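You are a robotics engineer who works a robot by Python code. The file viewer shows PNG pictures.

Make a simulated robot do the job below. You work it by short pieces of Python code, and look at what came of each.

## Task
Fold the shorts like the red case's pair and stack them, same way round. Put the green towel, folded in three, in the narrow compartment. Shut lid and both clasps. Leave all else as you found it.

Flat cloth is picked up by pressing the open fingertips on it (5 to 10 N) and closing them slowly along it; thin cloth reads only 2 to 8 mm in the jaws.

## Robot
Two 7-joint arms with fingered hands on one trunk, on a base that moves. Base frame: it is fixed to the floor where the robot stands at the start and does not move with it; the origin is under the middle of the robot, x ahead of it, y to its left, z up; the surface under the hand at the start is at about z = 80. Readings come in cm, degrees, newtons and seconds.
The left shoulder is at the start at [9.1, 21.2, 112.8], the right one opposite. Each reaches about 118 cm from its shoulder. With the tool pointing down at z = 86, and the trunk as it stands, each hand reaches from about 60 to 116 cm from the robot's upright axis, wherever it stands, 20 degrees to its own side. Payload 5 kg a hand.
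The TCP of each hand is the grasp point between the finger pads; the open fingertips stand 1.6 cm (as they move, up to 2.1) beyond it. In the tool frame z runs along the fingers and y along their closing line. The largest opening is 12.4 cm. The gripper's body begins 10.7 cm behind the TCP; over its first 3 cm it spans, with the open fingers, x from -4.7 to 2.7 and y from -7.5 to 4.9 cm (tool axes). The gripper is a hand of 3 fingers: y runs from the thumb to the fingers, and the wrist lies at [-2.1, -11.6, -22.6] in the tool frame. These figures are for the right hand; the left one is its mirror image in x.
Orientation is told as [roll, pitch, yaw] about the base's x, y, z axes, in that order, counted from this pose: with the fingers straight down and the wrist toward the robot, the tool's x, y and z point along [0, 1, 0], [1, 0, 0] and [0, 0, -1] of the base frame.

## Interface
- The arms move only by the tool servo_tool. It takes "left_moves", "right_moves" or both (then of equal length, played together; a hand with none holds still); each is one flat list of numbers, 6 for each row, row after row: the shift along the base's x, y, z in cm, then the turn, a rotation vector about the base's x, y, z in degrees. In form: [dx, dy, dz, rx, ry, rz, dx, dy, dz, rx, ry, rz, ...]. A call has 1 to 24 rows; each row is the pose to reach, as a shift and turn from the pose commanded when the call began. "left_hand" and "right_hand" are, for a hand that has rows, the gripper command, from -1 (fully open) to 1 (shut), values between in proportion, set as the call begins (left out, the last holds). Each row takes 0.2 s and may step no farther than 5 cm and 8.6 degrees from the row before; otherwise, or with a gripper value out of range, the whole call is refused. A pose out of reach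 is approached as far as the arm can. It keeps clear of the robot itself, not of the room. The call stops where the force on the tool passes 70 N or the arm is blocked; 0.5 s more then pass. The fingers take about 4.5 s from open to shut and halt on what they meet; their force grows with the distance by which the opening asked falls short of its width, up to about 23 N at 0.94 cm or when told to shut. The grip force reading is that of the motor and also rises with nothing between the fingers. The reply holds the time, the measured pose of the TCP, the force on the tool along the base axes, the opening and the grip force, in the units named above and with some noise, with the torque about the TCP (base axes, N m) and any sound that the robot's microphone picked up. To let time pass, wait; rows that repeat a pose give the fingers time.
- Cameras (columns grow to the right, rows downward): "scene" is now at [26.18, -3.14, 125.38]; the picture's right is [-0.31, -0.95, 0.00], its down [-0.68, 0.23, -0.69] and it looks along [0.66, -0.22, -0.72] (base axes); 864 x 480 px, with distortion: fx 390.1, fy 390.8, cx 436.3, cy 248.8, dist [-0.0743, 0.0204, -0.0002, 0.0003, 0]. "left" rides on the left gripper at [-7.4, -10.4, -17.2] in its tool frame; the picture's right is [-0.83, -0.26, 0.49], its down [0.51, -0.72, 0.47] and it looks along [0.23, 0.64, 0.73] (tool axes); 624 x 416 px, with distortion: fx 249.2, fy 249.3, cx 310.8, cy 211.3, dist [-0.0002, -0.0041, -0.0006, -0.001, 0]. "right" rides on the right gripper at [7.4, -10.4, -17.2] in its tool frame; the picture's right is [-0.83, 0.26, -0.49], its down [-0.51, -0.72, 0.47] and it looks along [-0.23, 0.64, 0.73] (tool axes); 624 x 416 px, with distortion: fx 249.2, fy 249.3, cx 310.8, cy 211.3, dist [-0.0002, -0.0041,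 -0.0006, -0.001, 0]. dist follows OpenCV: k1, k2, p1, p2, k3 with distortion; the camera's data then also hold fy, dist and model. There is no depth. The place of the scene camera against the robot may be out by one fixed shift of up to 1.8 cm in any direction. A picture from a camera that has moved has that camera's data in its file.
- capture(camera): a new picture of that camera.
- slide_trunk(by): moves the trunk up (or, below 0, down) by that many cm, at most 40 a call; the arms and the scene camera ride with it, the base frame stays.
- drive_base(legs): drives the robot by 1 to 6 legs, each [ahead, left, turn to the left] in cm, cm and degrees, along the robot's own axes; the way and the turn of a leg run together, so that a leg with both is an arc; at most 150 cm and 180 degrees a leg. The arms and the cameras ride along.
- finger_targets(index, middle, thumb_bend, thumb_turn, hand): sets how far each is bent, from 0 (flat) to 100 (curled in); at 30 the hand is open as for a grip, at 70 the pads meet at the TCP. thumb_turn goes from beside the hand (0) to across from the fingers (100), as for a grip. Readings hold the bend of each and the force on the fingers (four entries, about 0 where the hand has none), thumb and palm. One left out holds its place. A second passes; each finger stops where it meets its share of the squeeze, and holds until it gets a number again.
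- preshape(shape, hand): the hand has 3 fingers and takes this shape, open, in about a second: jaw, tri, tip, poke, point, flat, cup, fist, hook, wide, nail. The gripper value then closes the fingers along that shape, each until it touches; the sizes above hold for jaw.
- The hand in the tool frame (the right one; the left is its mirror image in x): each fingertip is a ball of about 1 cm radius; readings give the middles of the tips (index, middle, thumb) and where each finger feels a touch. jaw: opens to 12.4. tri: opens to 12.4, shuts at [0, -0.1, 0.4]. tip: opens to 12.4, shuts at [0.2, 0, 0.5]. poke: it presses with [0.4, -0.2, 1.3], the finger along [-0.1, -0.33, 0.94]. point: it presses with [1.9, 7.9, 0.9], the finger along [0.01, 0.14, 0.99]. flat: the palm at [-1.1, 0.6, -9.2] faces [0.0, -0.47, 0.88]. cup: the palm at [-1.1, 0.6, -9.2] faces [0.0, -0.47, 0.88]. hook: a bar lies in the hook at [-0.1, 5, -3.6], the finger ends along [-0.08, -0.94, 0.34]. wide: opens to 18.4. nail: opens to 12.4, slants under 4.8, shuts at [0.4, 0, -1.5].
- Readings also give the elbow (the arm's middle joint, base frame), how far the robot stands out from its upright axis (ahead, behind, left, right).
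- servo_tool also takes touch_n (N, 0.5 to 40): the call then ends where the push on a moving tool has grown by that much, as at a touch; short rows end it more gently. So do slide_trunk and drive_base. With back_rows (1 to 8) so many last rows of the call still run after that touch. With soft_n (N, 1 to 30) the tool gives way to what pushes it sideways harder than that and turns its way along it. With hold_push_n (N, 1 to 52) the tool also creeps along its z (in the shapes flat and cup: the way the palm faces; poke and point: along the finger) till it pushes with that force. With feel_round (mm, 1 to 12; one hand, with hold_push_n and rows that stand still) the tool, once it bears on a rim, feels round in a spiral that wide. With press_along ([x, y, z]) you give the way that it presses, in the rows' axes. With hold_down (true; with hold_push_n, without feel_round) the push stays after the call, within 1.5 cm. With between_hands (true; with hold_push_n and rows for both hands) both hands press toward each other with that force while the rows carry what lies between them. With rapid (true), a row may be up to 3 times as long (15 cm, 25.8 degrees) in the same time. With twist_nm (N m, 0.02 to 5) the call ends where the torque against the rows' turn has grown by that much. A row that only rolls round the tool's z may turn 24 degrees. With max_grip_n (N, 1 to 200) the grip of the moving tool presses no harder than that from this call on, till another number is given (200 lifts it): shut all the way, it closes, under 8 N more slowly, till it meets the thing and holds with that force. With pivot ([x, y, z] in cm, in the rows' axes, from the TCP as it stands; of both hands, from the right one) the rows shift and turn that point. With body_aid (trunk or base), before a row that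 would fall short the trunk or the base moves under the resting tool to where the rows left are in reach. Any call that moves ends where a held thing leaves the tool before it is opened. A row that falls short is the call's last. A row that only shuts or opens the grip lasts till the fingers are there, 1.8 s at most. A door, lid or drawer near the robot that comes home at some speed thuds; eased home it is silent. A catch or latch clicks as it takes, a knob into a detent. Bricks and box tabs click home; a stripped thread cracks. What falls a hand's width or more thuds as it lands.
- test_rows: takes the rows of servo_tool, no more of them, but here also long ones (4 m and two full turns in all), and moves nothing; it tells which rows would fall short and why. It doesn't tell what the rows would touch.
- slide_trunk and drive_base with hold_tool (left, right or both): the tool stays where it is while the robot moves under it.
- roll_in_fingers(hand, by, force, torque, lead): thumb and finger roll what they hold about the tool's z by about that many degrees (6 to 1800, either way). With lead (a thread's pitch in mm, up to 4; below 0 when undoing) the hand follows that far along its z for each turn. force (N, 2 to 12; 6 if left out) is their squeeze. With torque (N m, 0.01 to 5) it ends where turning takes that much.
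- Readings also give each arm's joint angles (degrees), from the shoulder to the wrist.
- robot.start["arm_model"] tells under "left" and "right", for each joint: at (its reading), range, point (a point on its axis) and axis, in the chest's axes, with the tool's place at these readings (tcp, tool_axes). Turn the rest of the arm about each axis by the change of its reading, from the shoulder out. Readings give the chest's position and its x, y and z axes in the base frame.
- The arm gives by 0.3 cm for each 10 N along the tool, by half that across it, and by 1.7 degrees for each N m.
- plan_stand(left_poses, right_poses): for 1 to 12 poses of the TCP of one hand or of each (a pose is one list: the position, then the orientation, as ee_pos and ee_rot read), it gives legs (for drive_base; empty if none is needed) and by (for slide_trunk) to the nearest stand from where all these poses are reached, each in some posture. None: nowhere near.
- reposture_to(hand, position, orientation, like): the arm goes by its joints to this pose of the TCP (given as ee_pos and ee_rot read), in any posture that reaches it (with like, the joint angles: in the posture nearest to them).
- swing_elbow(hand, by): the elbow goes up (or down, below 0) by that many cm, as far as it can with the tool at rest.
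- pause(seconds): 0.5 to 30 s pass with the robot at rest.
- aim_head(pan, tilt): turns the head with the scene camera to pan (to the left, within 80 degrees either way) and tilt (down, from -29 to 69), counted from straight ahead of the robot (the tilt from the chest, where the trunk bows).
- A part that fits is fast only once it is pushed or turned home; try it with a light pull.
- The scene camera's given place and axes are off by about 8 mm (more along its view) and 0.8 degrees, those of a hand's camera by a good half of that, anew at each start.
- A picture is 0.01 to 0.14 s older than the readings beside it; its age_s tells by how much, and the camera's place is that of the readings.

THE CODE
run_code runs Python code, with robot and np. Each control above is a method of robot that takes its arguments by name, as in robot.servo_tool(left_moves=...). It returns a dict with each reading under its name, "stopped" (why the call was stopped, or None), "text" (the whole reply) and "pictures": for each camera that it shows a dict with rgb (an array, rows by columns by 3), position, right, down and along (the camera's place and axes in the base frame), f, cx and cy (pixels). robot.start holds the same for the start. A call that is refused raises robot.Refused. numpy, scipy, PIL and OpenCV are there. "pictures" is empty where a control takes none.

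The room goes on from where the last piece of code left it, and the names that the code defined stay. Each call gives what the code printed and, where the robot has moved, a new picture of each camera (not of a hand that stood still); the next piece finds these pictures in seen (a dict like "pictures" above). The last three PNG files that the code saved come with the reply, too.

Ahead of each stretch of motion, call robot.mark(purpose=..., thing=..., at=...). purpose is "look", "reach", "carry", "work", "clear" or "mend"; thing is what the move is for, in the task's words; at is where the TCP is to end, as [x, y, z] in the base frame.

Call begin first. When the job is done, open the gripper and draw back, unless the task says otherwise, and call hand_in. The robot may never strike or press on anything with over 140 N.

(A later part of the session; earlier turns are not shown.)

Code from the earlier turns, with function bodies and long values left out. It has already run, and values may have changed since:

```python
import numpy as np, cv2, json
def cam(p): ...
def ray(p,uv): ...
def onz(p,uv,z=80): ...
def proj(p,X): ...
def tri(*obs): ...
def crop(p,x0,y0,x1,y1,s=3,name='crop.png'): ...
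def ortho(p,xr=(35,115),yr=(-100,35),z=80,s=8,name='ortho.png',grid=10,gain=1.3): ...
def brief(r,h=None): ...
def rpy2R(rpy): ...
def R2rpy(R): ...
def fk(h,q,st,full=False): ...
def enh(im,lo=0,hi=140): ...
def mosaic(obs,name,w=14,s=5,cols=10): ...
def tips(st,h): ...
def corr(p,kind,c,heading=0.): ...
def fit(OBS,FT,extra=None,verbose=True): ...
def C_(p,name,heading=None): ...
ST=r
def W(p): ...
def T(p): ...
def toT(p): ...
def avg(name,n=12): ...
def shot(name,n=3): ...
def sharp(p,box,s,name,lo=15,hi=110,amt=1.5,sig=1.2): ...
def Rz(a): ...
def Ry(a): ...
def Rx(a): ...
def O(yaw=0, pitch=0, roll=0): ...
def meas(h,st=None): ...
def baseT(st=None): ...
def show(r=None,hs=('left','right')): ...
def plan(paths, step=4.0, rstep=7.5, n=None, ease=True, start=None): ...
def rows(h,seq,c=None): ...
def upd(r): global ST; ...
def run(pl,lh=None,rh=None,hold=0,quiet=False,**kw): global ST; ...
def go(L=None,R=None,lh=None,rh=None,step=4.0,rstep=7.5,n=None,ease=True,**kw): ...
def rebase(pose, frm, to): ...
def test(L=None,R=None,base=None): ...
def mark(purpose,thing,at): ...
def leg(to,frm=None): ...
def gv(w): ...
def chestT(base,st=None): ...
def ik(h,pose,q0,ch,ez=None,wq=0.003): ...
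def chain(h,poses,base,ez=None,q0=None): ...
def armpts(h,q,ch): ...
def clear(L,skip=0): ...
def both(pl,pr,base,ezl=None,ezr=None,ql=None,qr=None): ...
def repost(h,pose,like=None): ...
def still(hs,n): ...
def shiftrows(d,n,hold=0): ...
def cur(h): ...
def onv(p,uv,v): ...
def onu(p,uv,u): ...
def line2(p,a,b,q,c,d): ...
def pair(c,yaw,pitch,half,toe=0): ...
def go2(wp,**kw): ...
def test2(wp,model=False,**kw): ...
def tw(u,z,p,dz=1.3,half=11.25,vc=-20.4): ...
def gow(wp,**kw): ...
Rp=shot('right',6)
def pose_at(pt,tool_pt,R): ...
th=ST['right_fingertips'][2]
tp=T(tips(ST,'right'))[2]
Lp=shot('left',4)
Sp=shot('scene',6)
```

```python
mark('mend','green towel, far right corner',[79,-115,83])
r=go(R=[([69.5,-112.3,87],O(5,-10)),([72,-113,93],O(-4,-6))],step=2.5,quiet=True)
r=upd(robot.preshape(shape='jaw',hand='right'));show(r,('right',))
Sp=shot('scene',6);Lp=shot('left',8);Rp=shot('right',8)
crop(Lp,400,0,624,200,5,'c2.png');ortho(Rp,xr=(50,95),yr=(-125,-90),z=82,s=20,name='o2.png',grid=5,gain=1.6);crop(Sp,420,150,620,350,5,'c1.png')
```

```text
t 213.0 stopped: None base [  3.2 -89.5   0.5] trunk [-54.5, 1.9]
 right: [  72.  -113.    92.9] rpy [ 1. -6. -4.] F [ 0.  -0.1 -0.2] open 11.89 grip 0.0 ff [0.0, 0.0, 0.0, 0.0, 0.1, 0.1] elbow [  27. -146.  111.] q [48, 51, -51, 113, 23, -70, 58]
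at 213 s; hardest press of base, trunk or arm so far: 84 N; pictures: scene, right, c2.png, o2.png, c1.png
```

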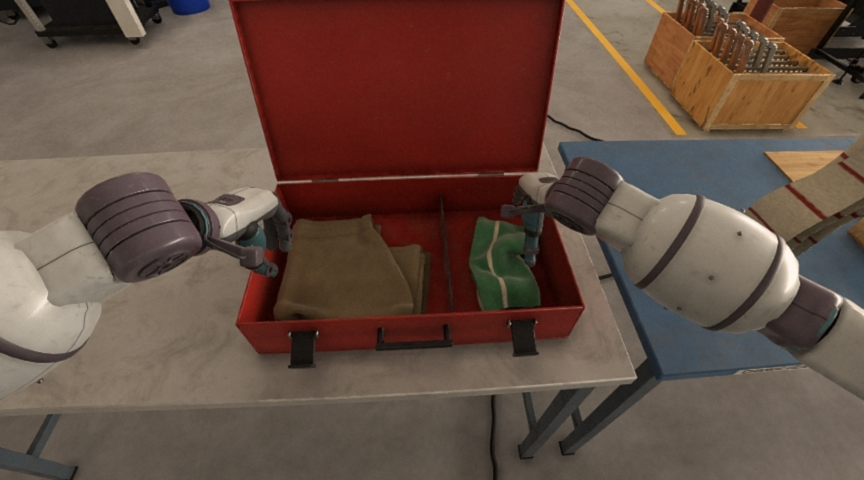

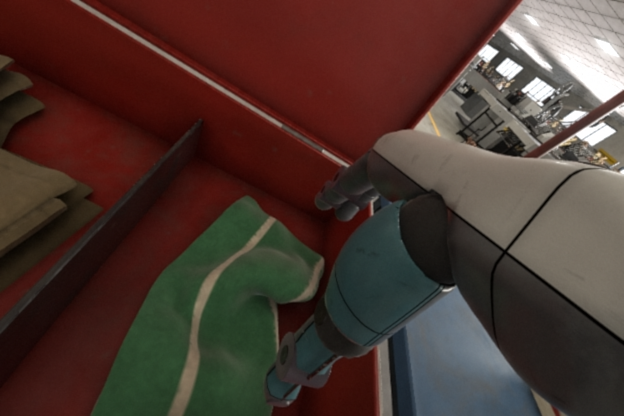

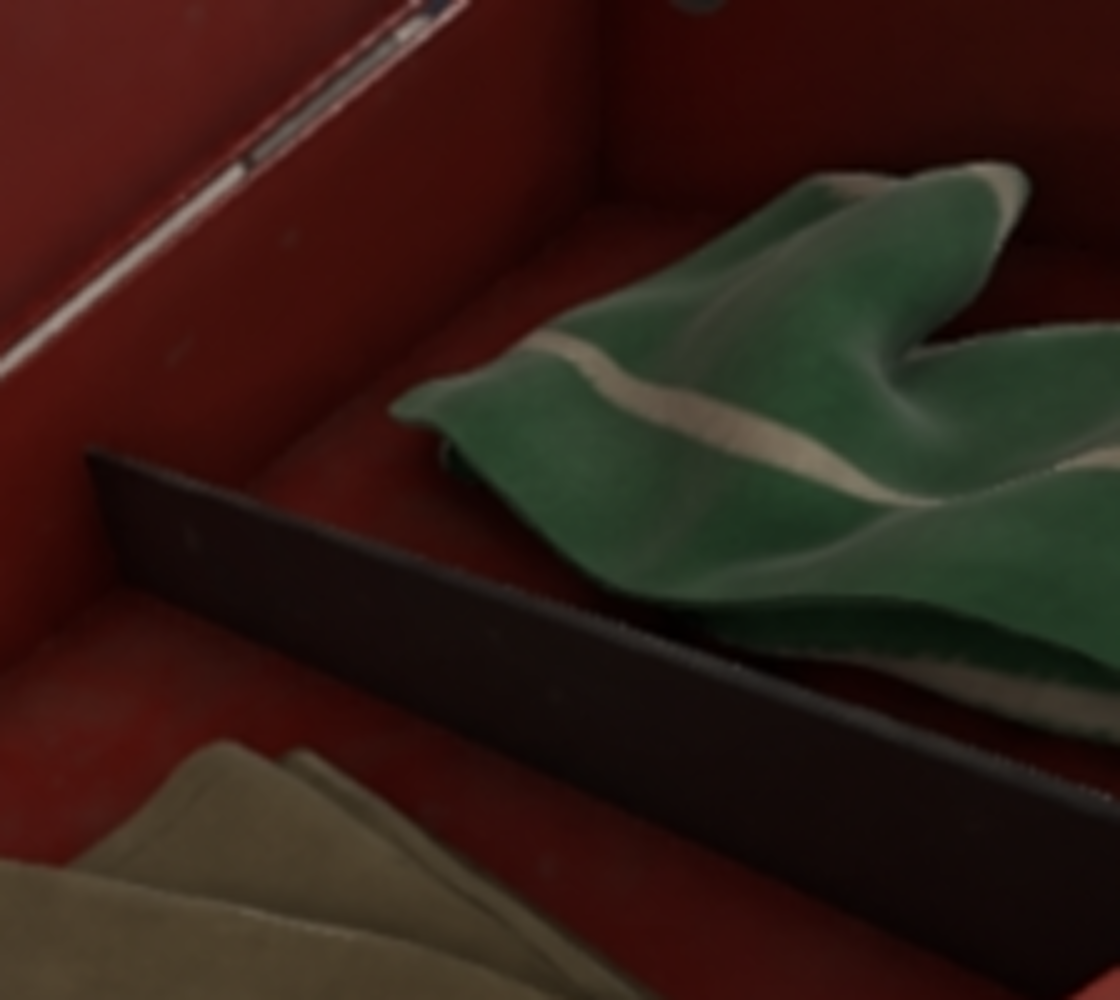

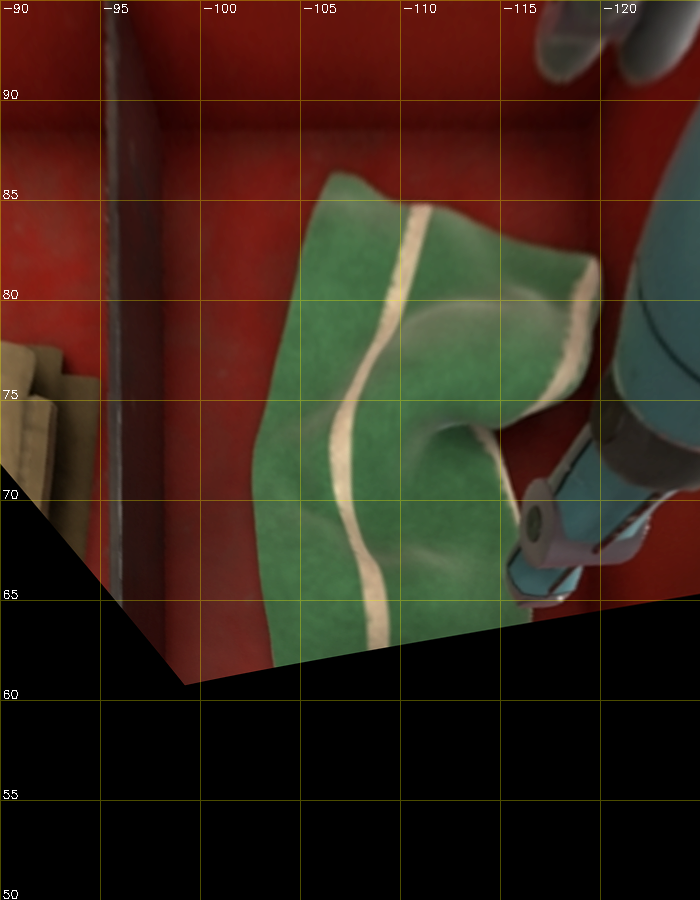

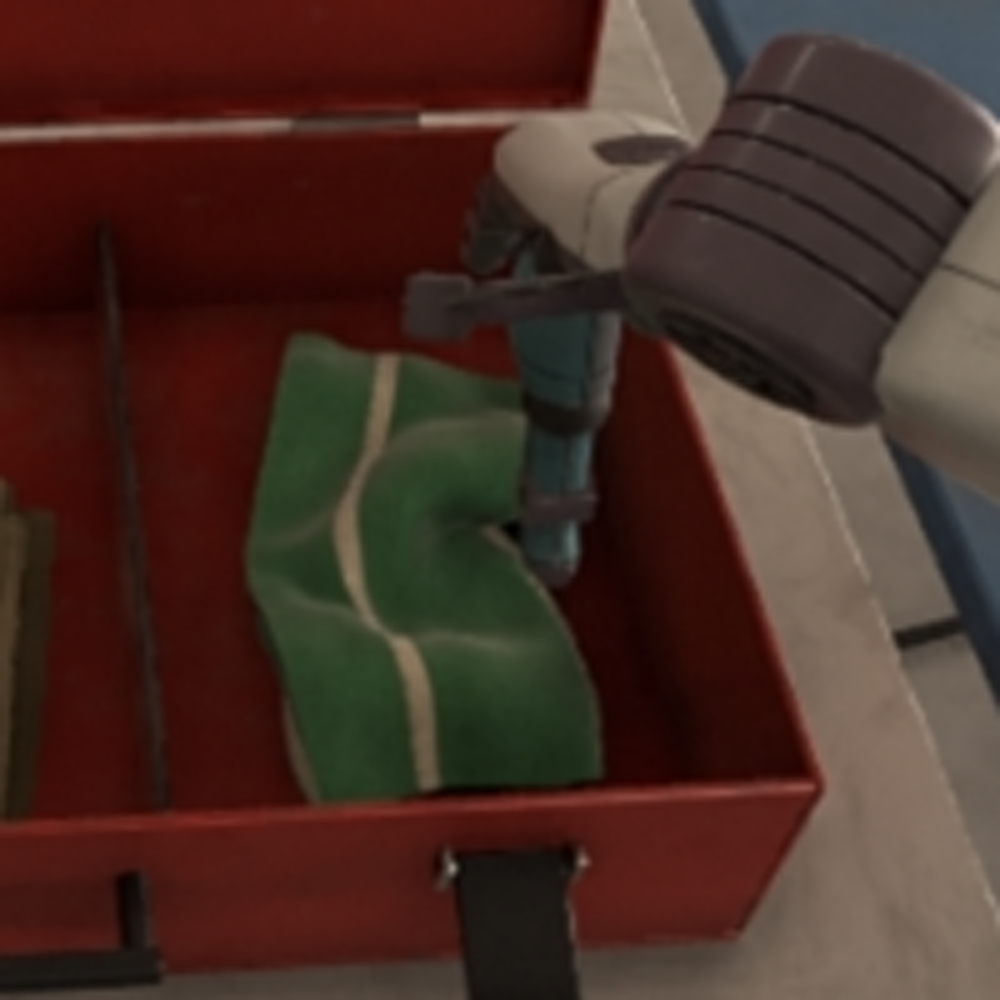

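```python
mark('mend','green towel, hump',[84,-113.5,84])
r=go(R=[([68,-113.6,88],O(0,-8))],rh=gv(0.6),n=20,quiet=True)
r=go(R=[([68.3,-113.8,84.6],O(0,-9)),([70.5,-114,83.8],O(0,-16)),([75,-114,83.9],O(2,-25)),([80,-113.6,84.0],O(4,-28)),([84,-113.2,84.2],O(4,-28)),([84.3,-113,88],O(4,-26)),([78,-112,96],O(2,-15))],step=1.5,rstep=4)
Sp=shot('scene',6);Lp=shot('left',8);Rp=shot('right',8)
crop(Lp,400,0,624,200,5,'c2.png');ortho(Rp,xr=(50,95),yr=(-125,-90),z=82,s=20,name='o2.png',grid=5,gain=1.6);crop(Sp,420,150,620,350,5,'c1.png')
```

```text
t 222.7 stopped: None base [  3.2 -89.5   0.5] trunk [-54.5, 1.9]
 right: [  77.9 -112.    96. ] rpy [ -0. -15.   2.] F [ 0.3 -0.3 -0.3] open 0.42 grip 0.2 ff [0.1, 0.1, 0.0, 0.0, 0.0, 0.0] elbow [  29. -145.  113.] q [53, 50, -54, 109, 20, -61, 56]
at 223 s; hardest press of base, trunk or arm so far: 84 N; pictures: scene, right, c2.png, o2.png, c1.png
```

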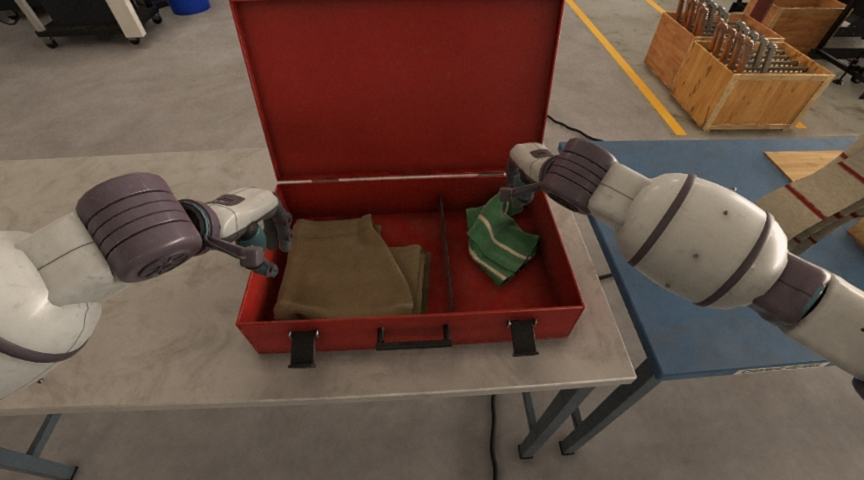

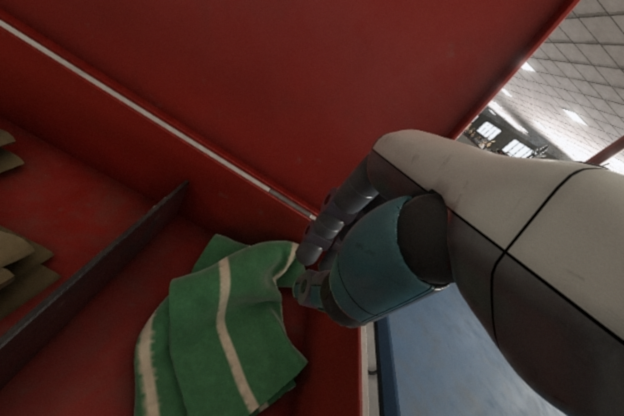

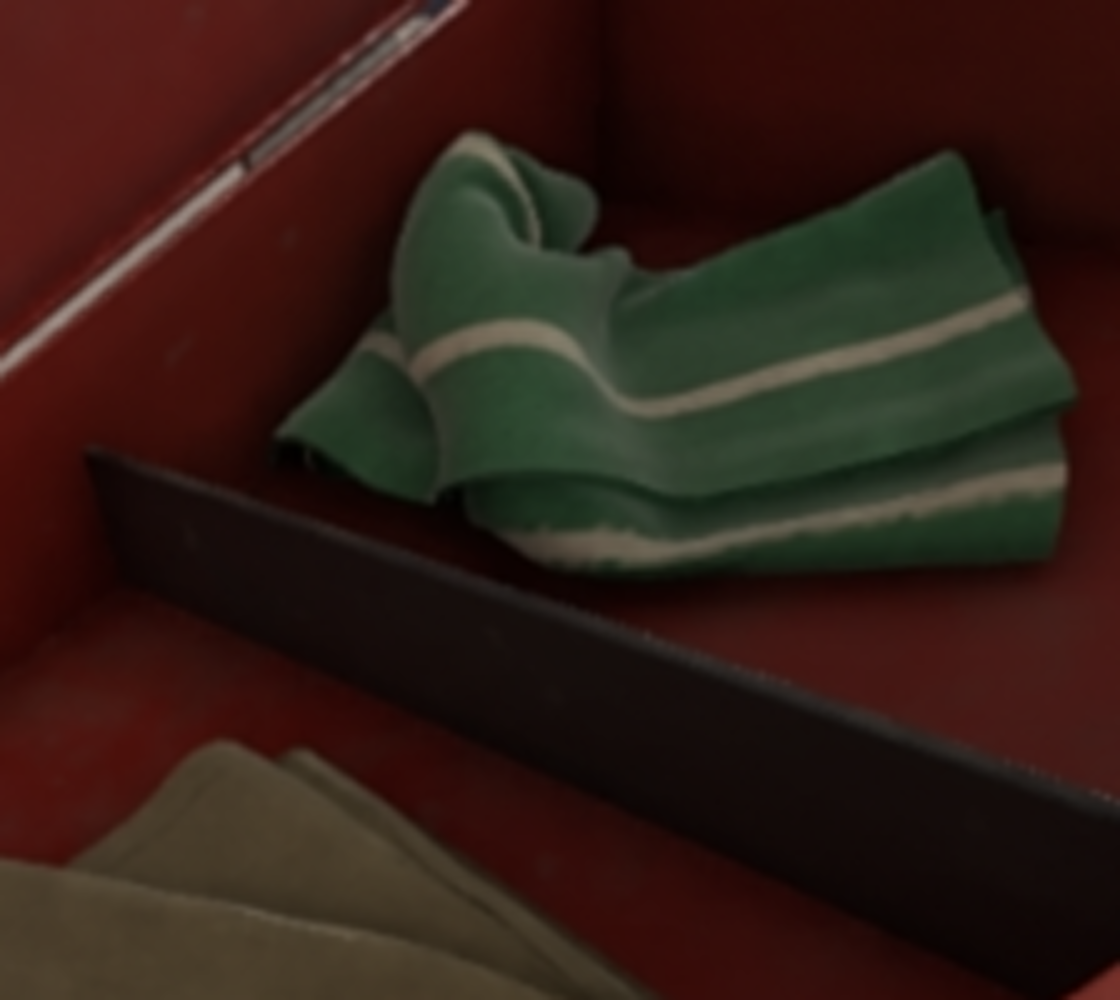

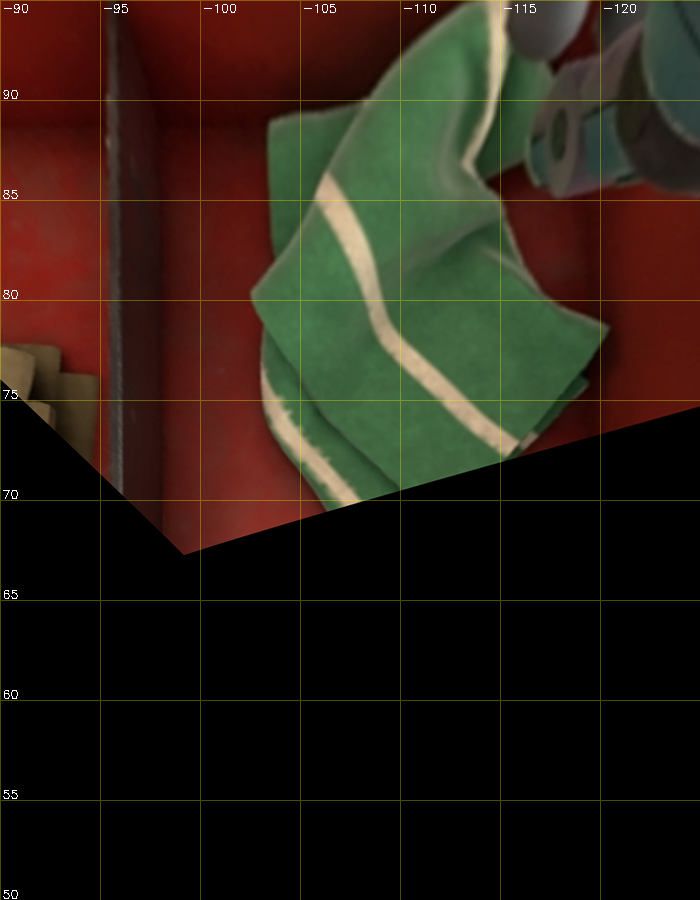

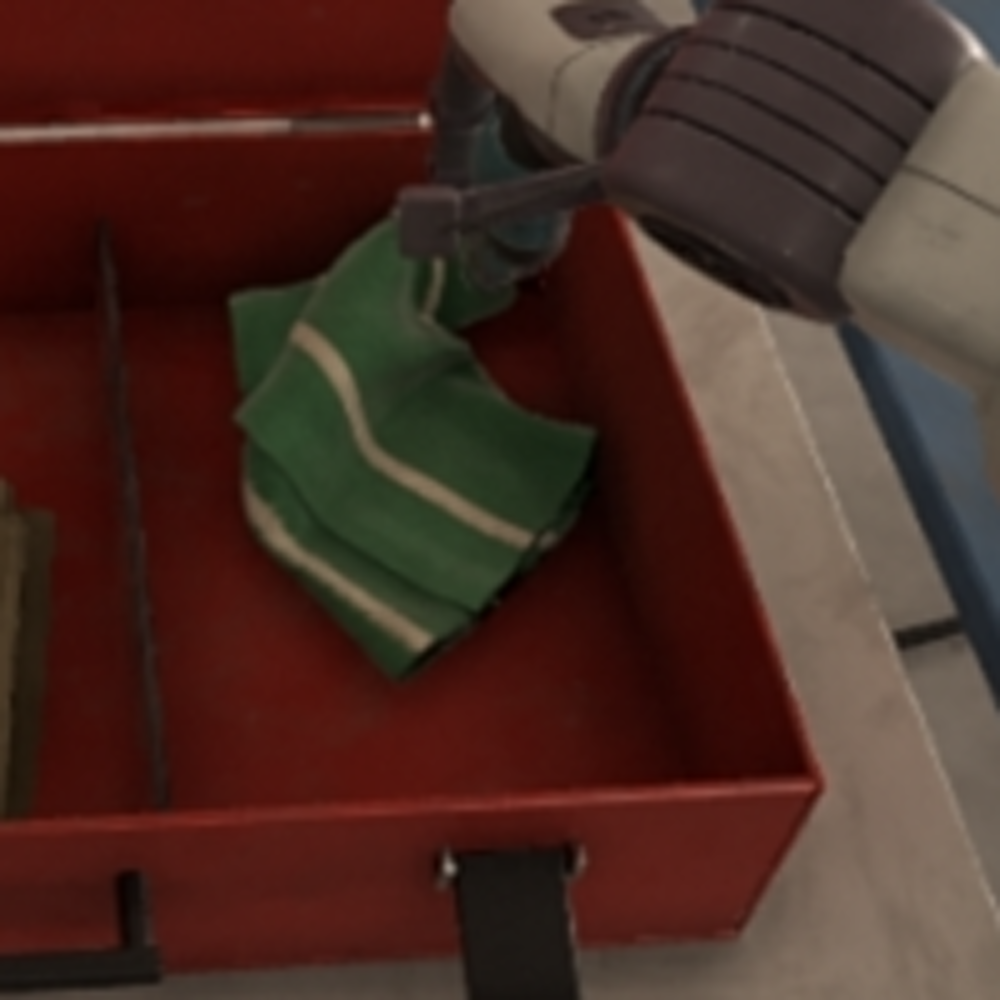

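```python
print('near-left',tri((Sp,(500,286)),(Lp,(611,111))),onz(Sp,(500,286),80.8).round(1))
print('flap corner',tri((Sp,(516,272)),(Lp,(615,79))))
print('near-right',tri((Sp,(539,236)),(Lp,(590,30)),(Rp,(308,362))))
print('stripe end',tri((Sp,(526.5,258)),(Lp,(606,59)),(Rp,(257,408))))
ortho(Sp,xr=(55,95),yr=(-125,-95),z=81.6,s=22,name='o1.png',grid=5,gain=1.8)
ortho(Lp,xr=(55,95),yr=(-125,-95),z=81.6,s=22,name='o2.png',grid=5,gain=1.8)
```

```text
near-left (array([  65.65, -108.89,   81.56]), array([0.03, 0.03])) [  66.2 -109.1   80.8]
flap corner (array([  68.22, -112.59,   82.87]), array([0.05, 0.05]))
near-right (array([  77.13, -119.43,   84.13]), array([0.16, 0.26, 0.37]))
stripe end (array([  72.08, -115.72,   82.76]), array([0.16, 0.36, 0.45]))
at 223 s; hardest press of base, trunk or arm so far: 84 N; pictures: o1.png, o2.png
```

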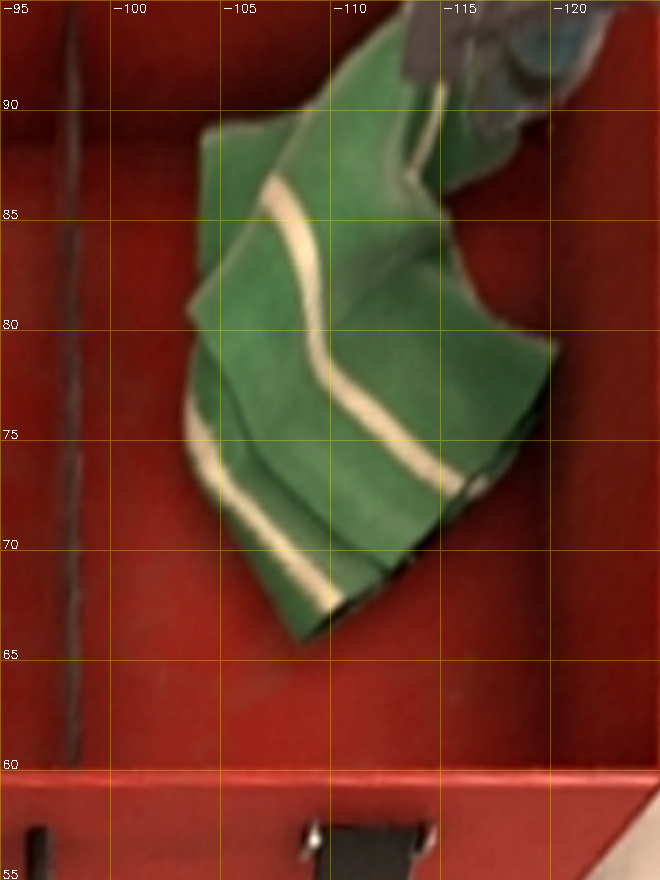

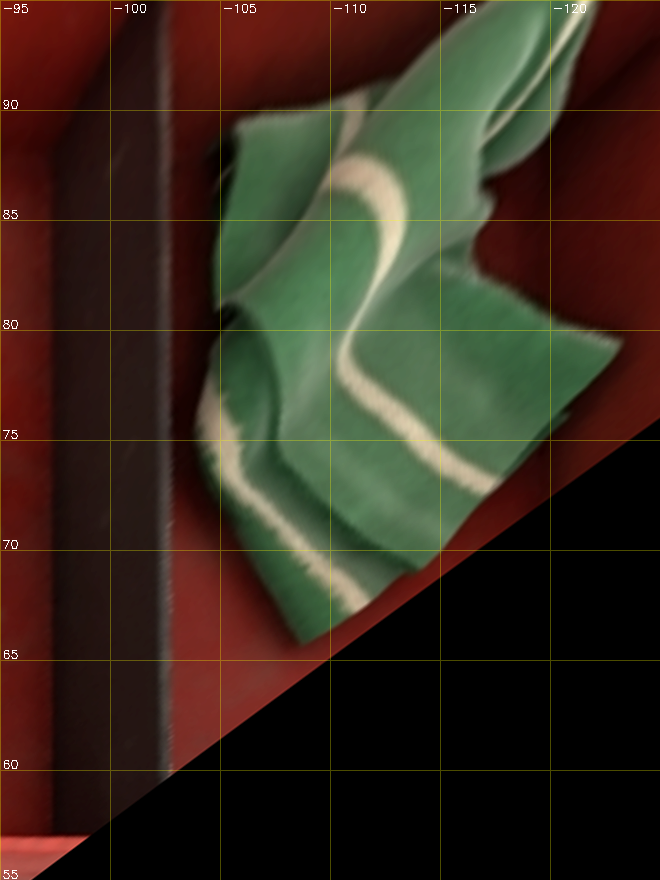

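```python
Q=Rz(47)@O(0,-4)
Rw=[([74.5,-112.6,91],Rz(35)@O(0,-8)),([73.5,-112.9,85.2],Q)]
test(R=Rw)
mark('mend','green towel, near end',[74.9,-111.3,82.8])
r=go(R=Rw,rh=gv(5.2),n=10)
print(T(tips(ST,'right')).round(1).tolist())
Lp=shot('left',4);crop(Lp,424,0,624,160,5,'c1.png')
```

```text
every row is in reach
t 225.2 stopped: None base [  3.2 -89.5   0.5] trunk [-54.5, 1.9]
 right: [  73.5 -113.    85.2] rpy [-0. -4. 47.] F [ 0.2 -0.5 -0.4] open 4.84 grip 0.0 ff [0.0, 0.0, 0.0, 0.1, 0.1, 0.0] elbow [  30. -147.  117.] q [61, 54, -70, 93, 77, -38, -15]
[[75.3, -109.9, 84.9], [77.0, -111.5, 84.9], [71.0, -115.6, 84.5]]
at 225 s; hardest press of base, trunk or arm so far: 84 N; pictures: scene, right, c1.png
```

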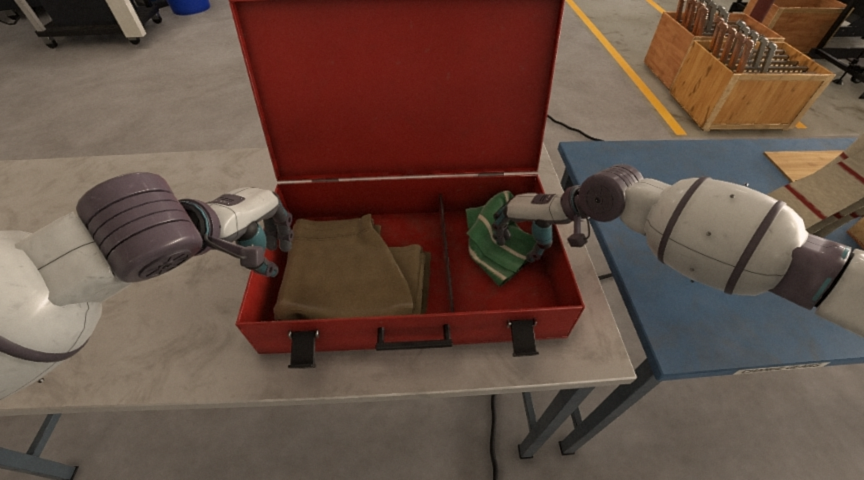

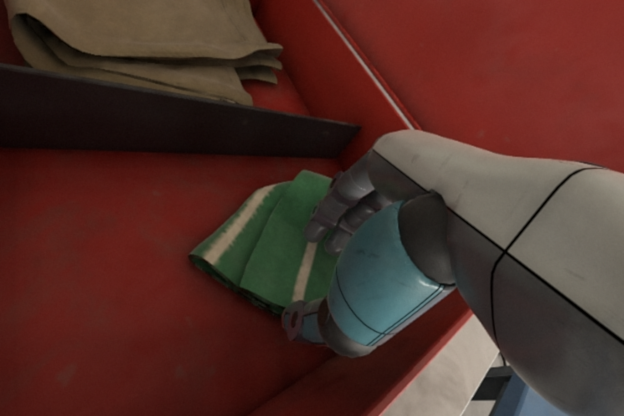

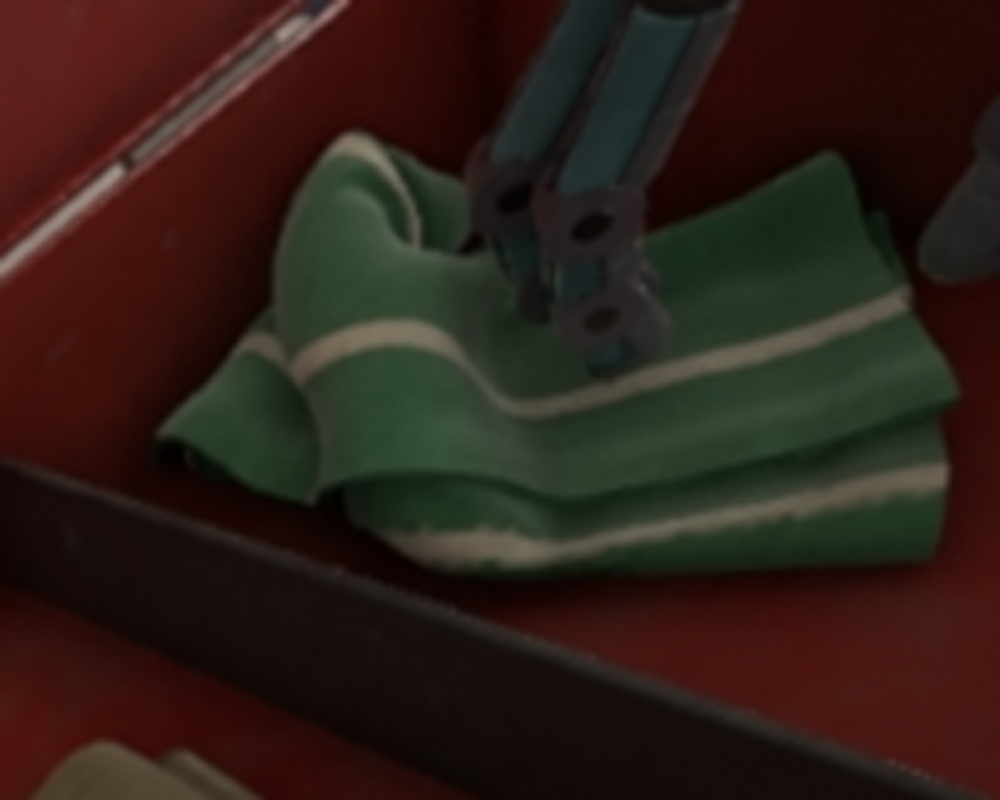

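```python
r=go(R=[([73.2,-113.3,83.6],Q)],n=2,quiet=True)
r=run(still(['right'],7),hold_push_n=9)
print(T(tips(ST,'right')).round(1).tolist(),T(ST['right_wrist_torque']).round(2))
Lp=shot('left',4);crop(Lp,424,0,624,160,5,'c1.png')
r=run(shiftrows({'right':(1.4,1.5,0)},9,4),rh=1,hold_push_n=9)
Lp=shot('left',4);crop(Lp,424,0,624,160,5,'c2.png');Rp=shot('right',4);crop(Rp,170,150,400,380,4,'c3.png')
```

```text
t 227.7 stopped: None base [  3.2 -89.5   0.5] trunk [-54.5, 1.9]
 right: [  73.3 -113.2   82.9] rpy [-0. -4. 47.] F [-0.1 -1.7  8.6] open 5.17 grip 0.1 ff [0.0, 0.1, 0.0, 0.0, 0.5, 0.0] elbow [  30. -147.  116.] q [59, 53, -70, 91, 77, -36, -17]
[[75.0, -110.0, 82.7], [76.8, -111.6, 82.8], [70.8, -115.8, 82.2]] [ 0.28 -0.16  0.04]
t 230.7 stopped: None base [  3.2 -89.5   0.5] trunk [-54.5, 1.9]
 right: [  74.8 -111.6   83.1] rpy [-0. -4. 47.] F [2.  0.3 8.1] open 1.01 grip 23.3 ff [0.0, 0.0, 0.0, 0.0, 0.0, 0.1] elbow [  31. -146.  116.] q [60, 51, -70, 89, 76, -37, -16]
at 231 s; hardest press of base, trunk or arm so far: 84 N; pictures: scene, right, c1.png, c2.png, c3.png
```

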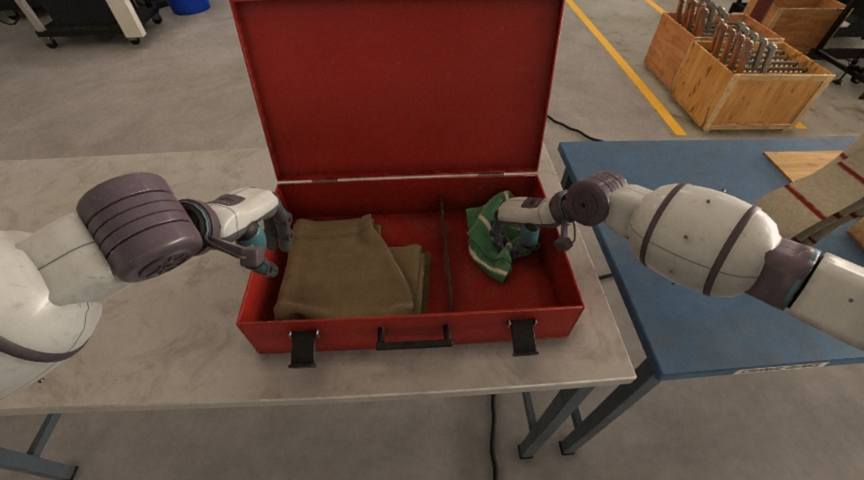

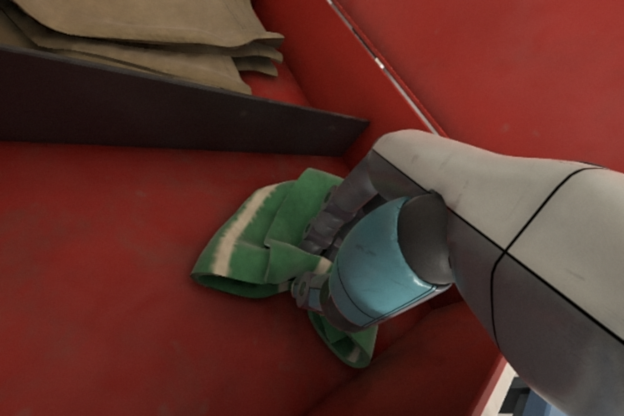

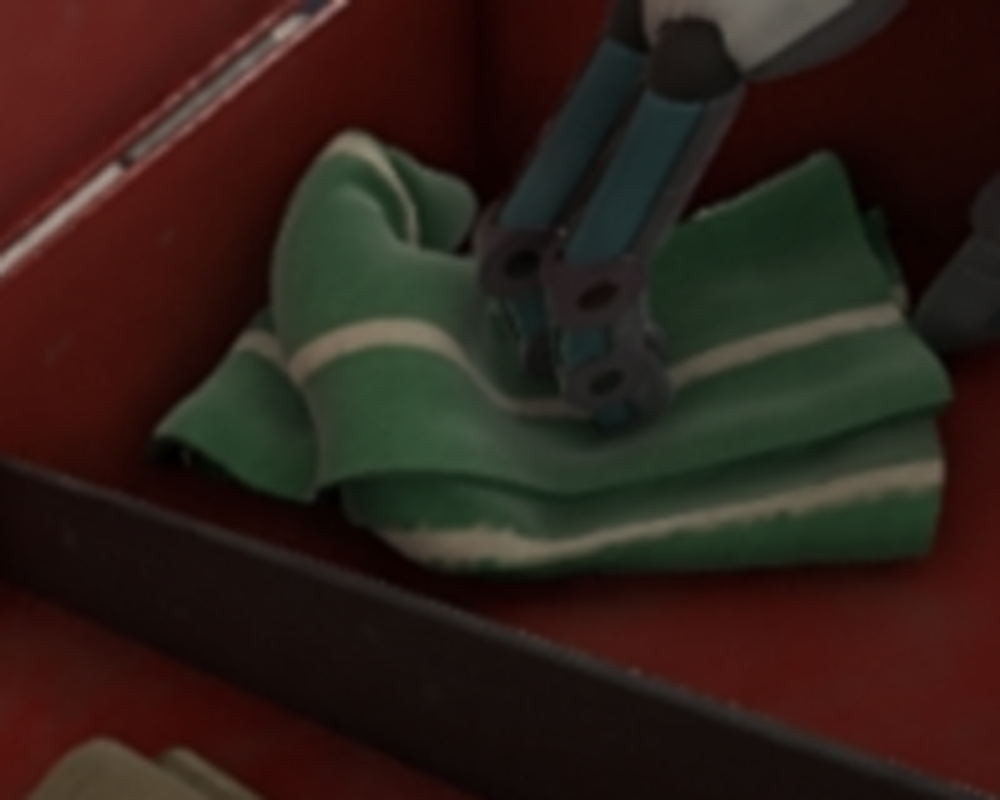

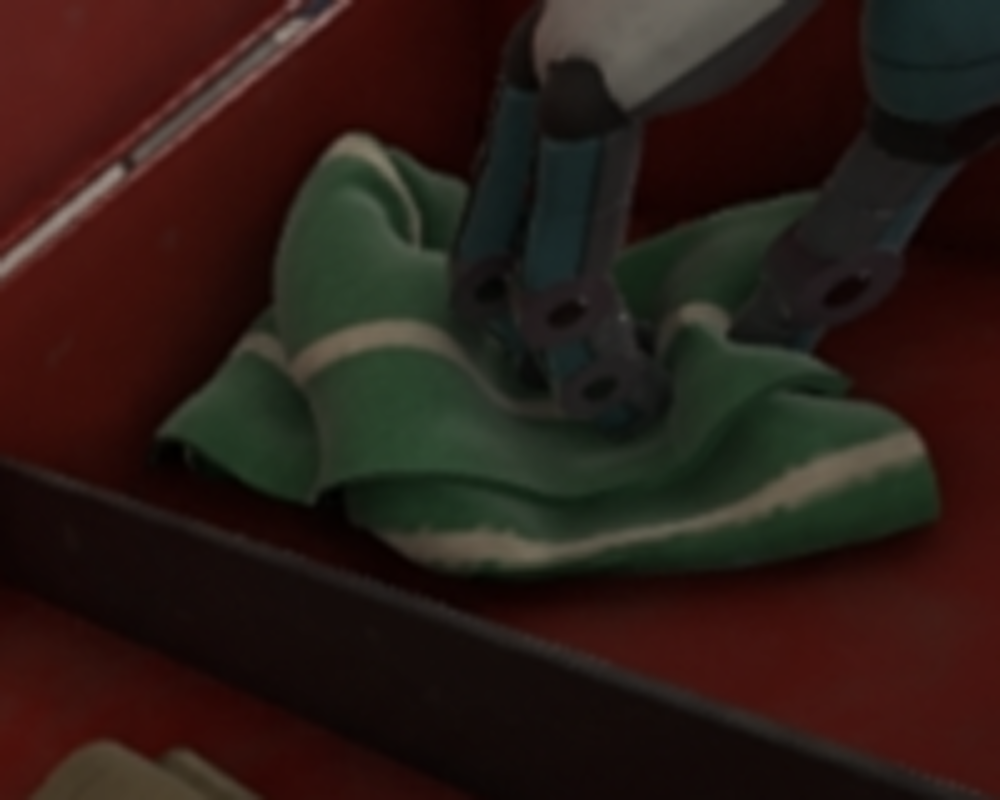

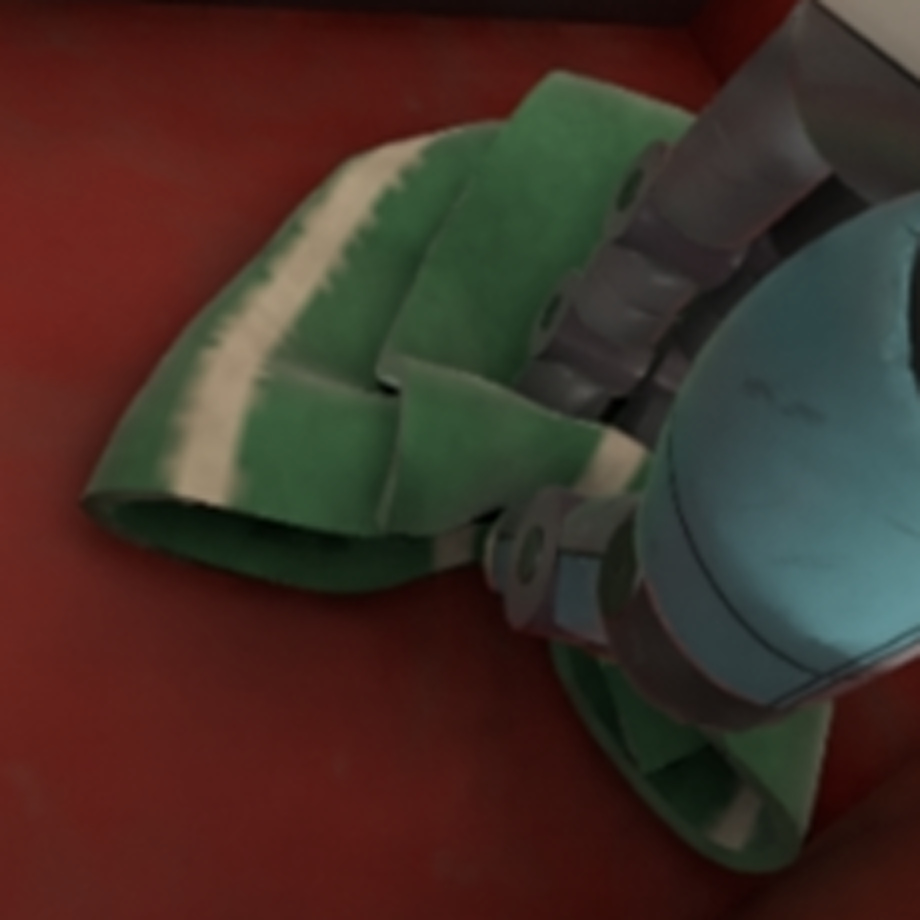

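```python
mark('mend','green towel',[62.5,-109.6,85])
r=go(R=[([74,-111.3,86.5],Rz(40)@O(0,-6)),([70,-110.5,89.5],Rz(20)@O(0,-6)),([65,-109.8,89.5],Rz(3)@O(0,0)),([62.2,-109.7,87.5],O(-2,5))],step=1.6,rstep=5)
Sp=shot('scene',6);Lp=shot('left',8);Rp=shot('right',8)
crop(Lp,400,0,624,200,5,'c2.png');crop(Sp,420,150,620,350,5,'c1.png')
```

```text
t 233.7 stopped: None base [  3.2 -89.5   0.5] trunk [-54.5, 1.9]
 right: [  62.1 -109.8   87. ] rpy [ 0.  5. -2.] F [ 0.5 -0.2 -0.9] open 0.68 grip 23.0 ff [0.0, 0.0, 0.0, 0.0, 0.0, 0.0] elbow [  26. -147.  112.] q [48, 53, -59, 118, 29, -75, 62]
at 234 s; hardest press of base, trunk or arm so far: 84 N; pictures: scene, right, c2.png, c1.png
```

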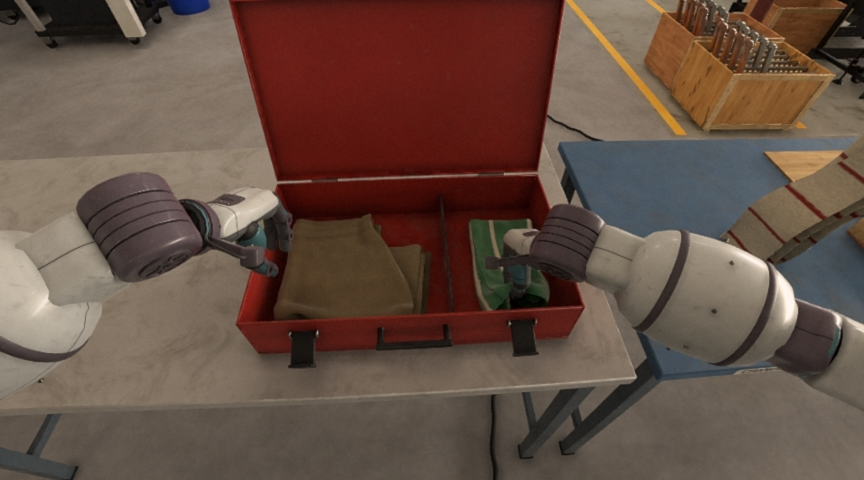

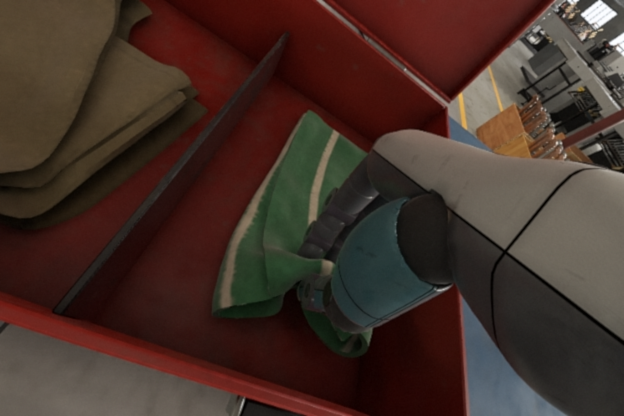

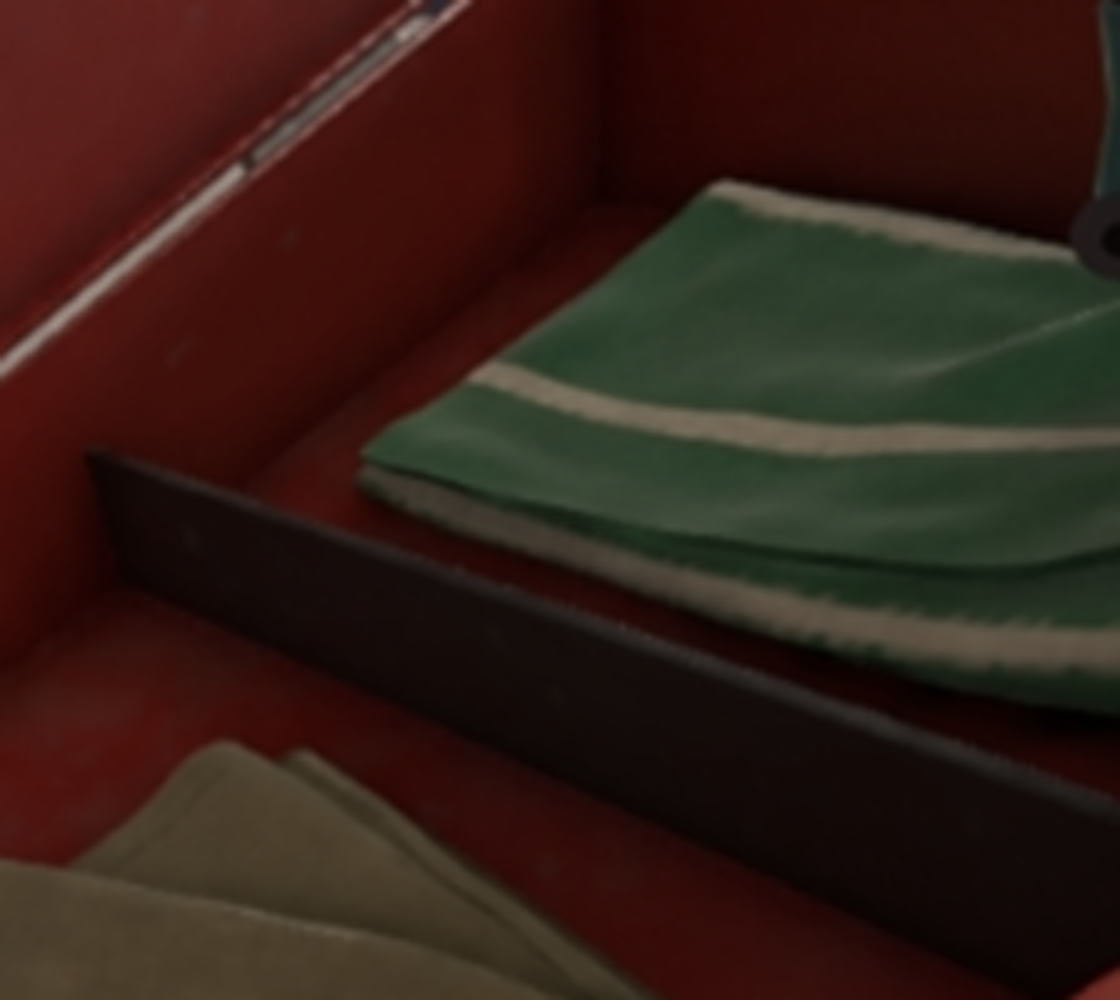

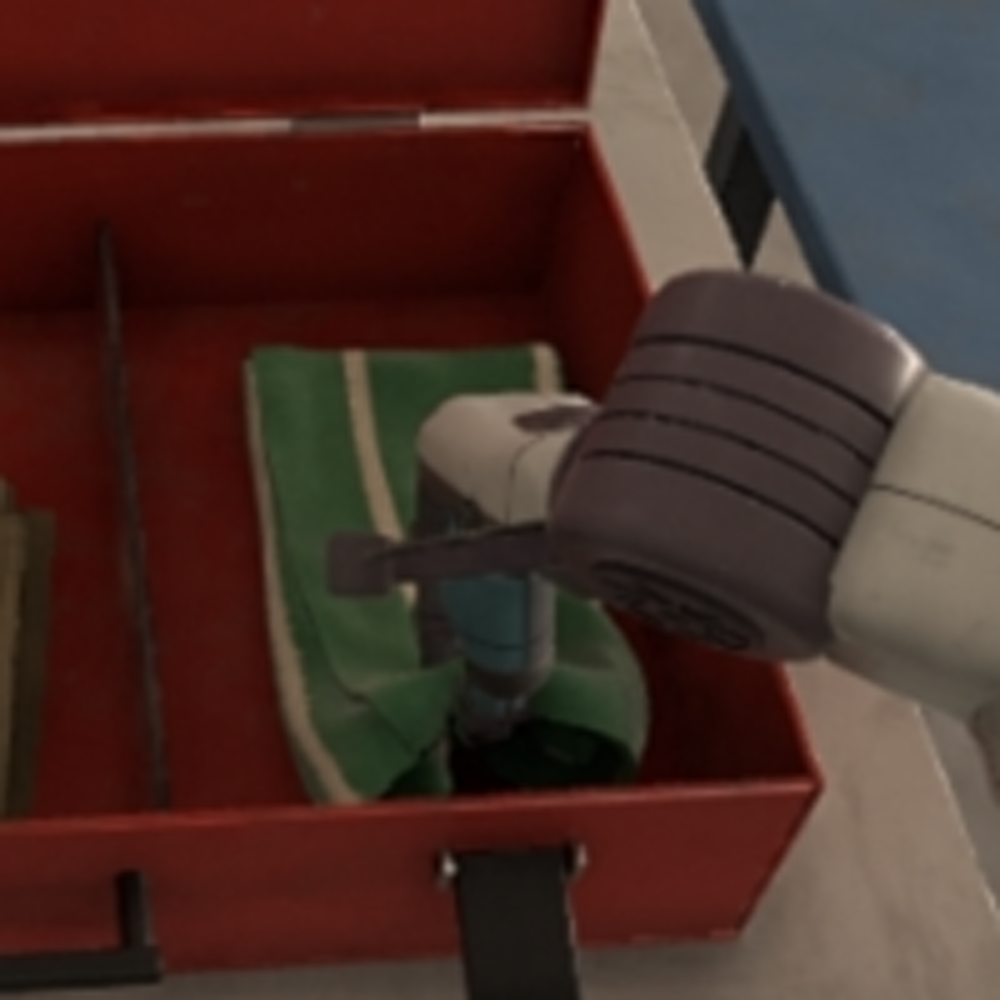

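```python
r=go(R=[([62.0,-109.5,85.3],O(-2,10))],step=1.0,rstep=3,quiet=True)
mark('clear','green towel',[62,-109,97])
r=go(R=[([61.0,-109.5,85.8],O(-2,12))],rh=gv(3.6),n=6,ease=False)
r=go(R=[([60.5,-109.5,89],O(-2,12)),([61,-110,97],O(-2,2))],step=2.2)
Sp=shot('scene',6);Lp=shot('left',8);Rp=shot('right',8)
crop(Lp,400,0,624,200,5,'c2.png');ortho(Rp,xr=(50,95),yr=(-125,-90),z=82,s=20,name='o2.png',grid=5,gain=1.6);crop(Sp,420,150,620,350,5,'c1.png')
```

```text
t 236.2 stopped: None base [  3.2 -89.5   0.5] trunk [-54.5, 1.9]
 right: [  61.  -109.5   85.8] rpy [-0. 12. -2.] F [ 0.  -0.3 -0.2] open 3.55 grip 0.1 ff [0.1, 0.1, 0.0, 0.0, 0.0, 0.1] elbow [  27. -146.  111.] q [49, 51, -59, 115, 35, -78, 60]
t 238.0 stopped: None base [  3.2 -89.5   0.5] trunk [-54.5, 1.9]
 right: [  61. -110.   97.] rpy [-1.  2. -2.] F [ 0.  -0.2 -0.5] open 3.55 grip 0.1 ff [0.0, 0.1, 0.0, 0.0, 0.0, 0.1] elbow [  27. -149.  116.] q [53, 56, -56, 127, 33, -82, 64]
at 238 s; hardest press of base, trunk or arm so far: 84 N; pictures: scene, right, c2.png, o2.png, c1.png
```

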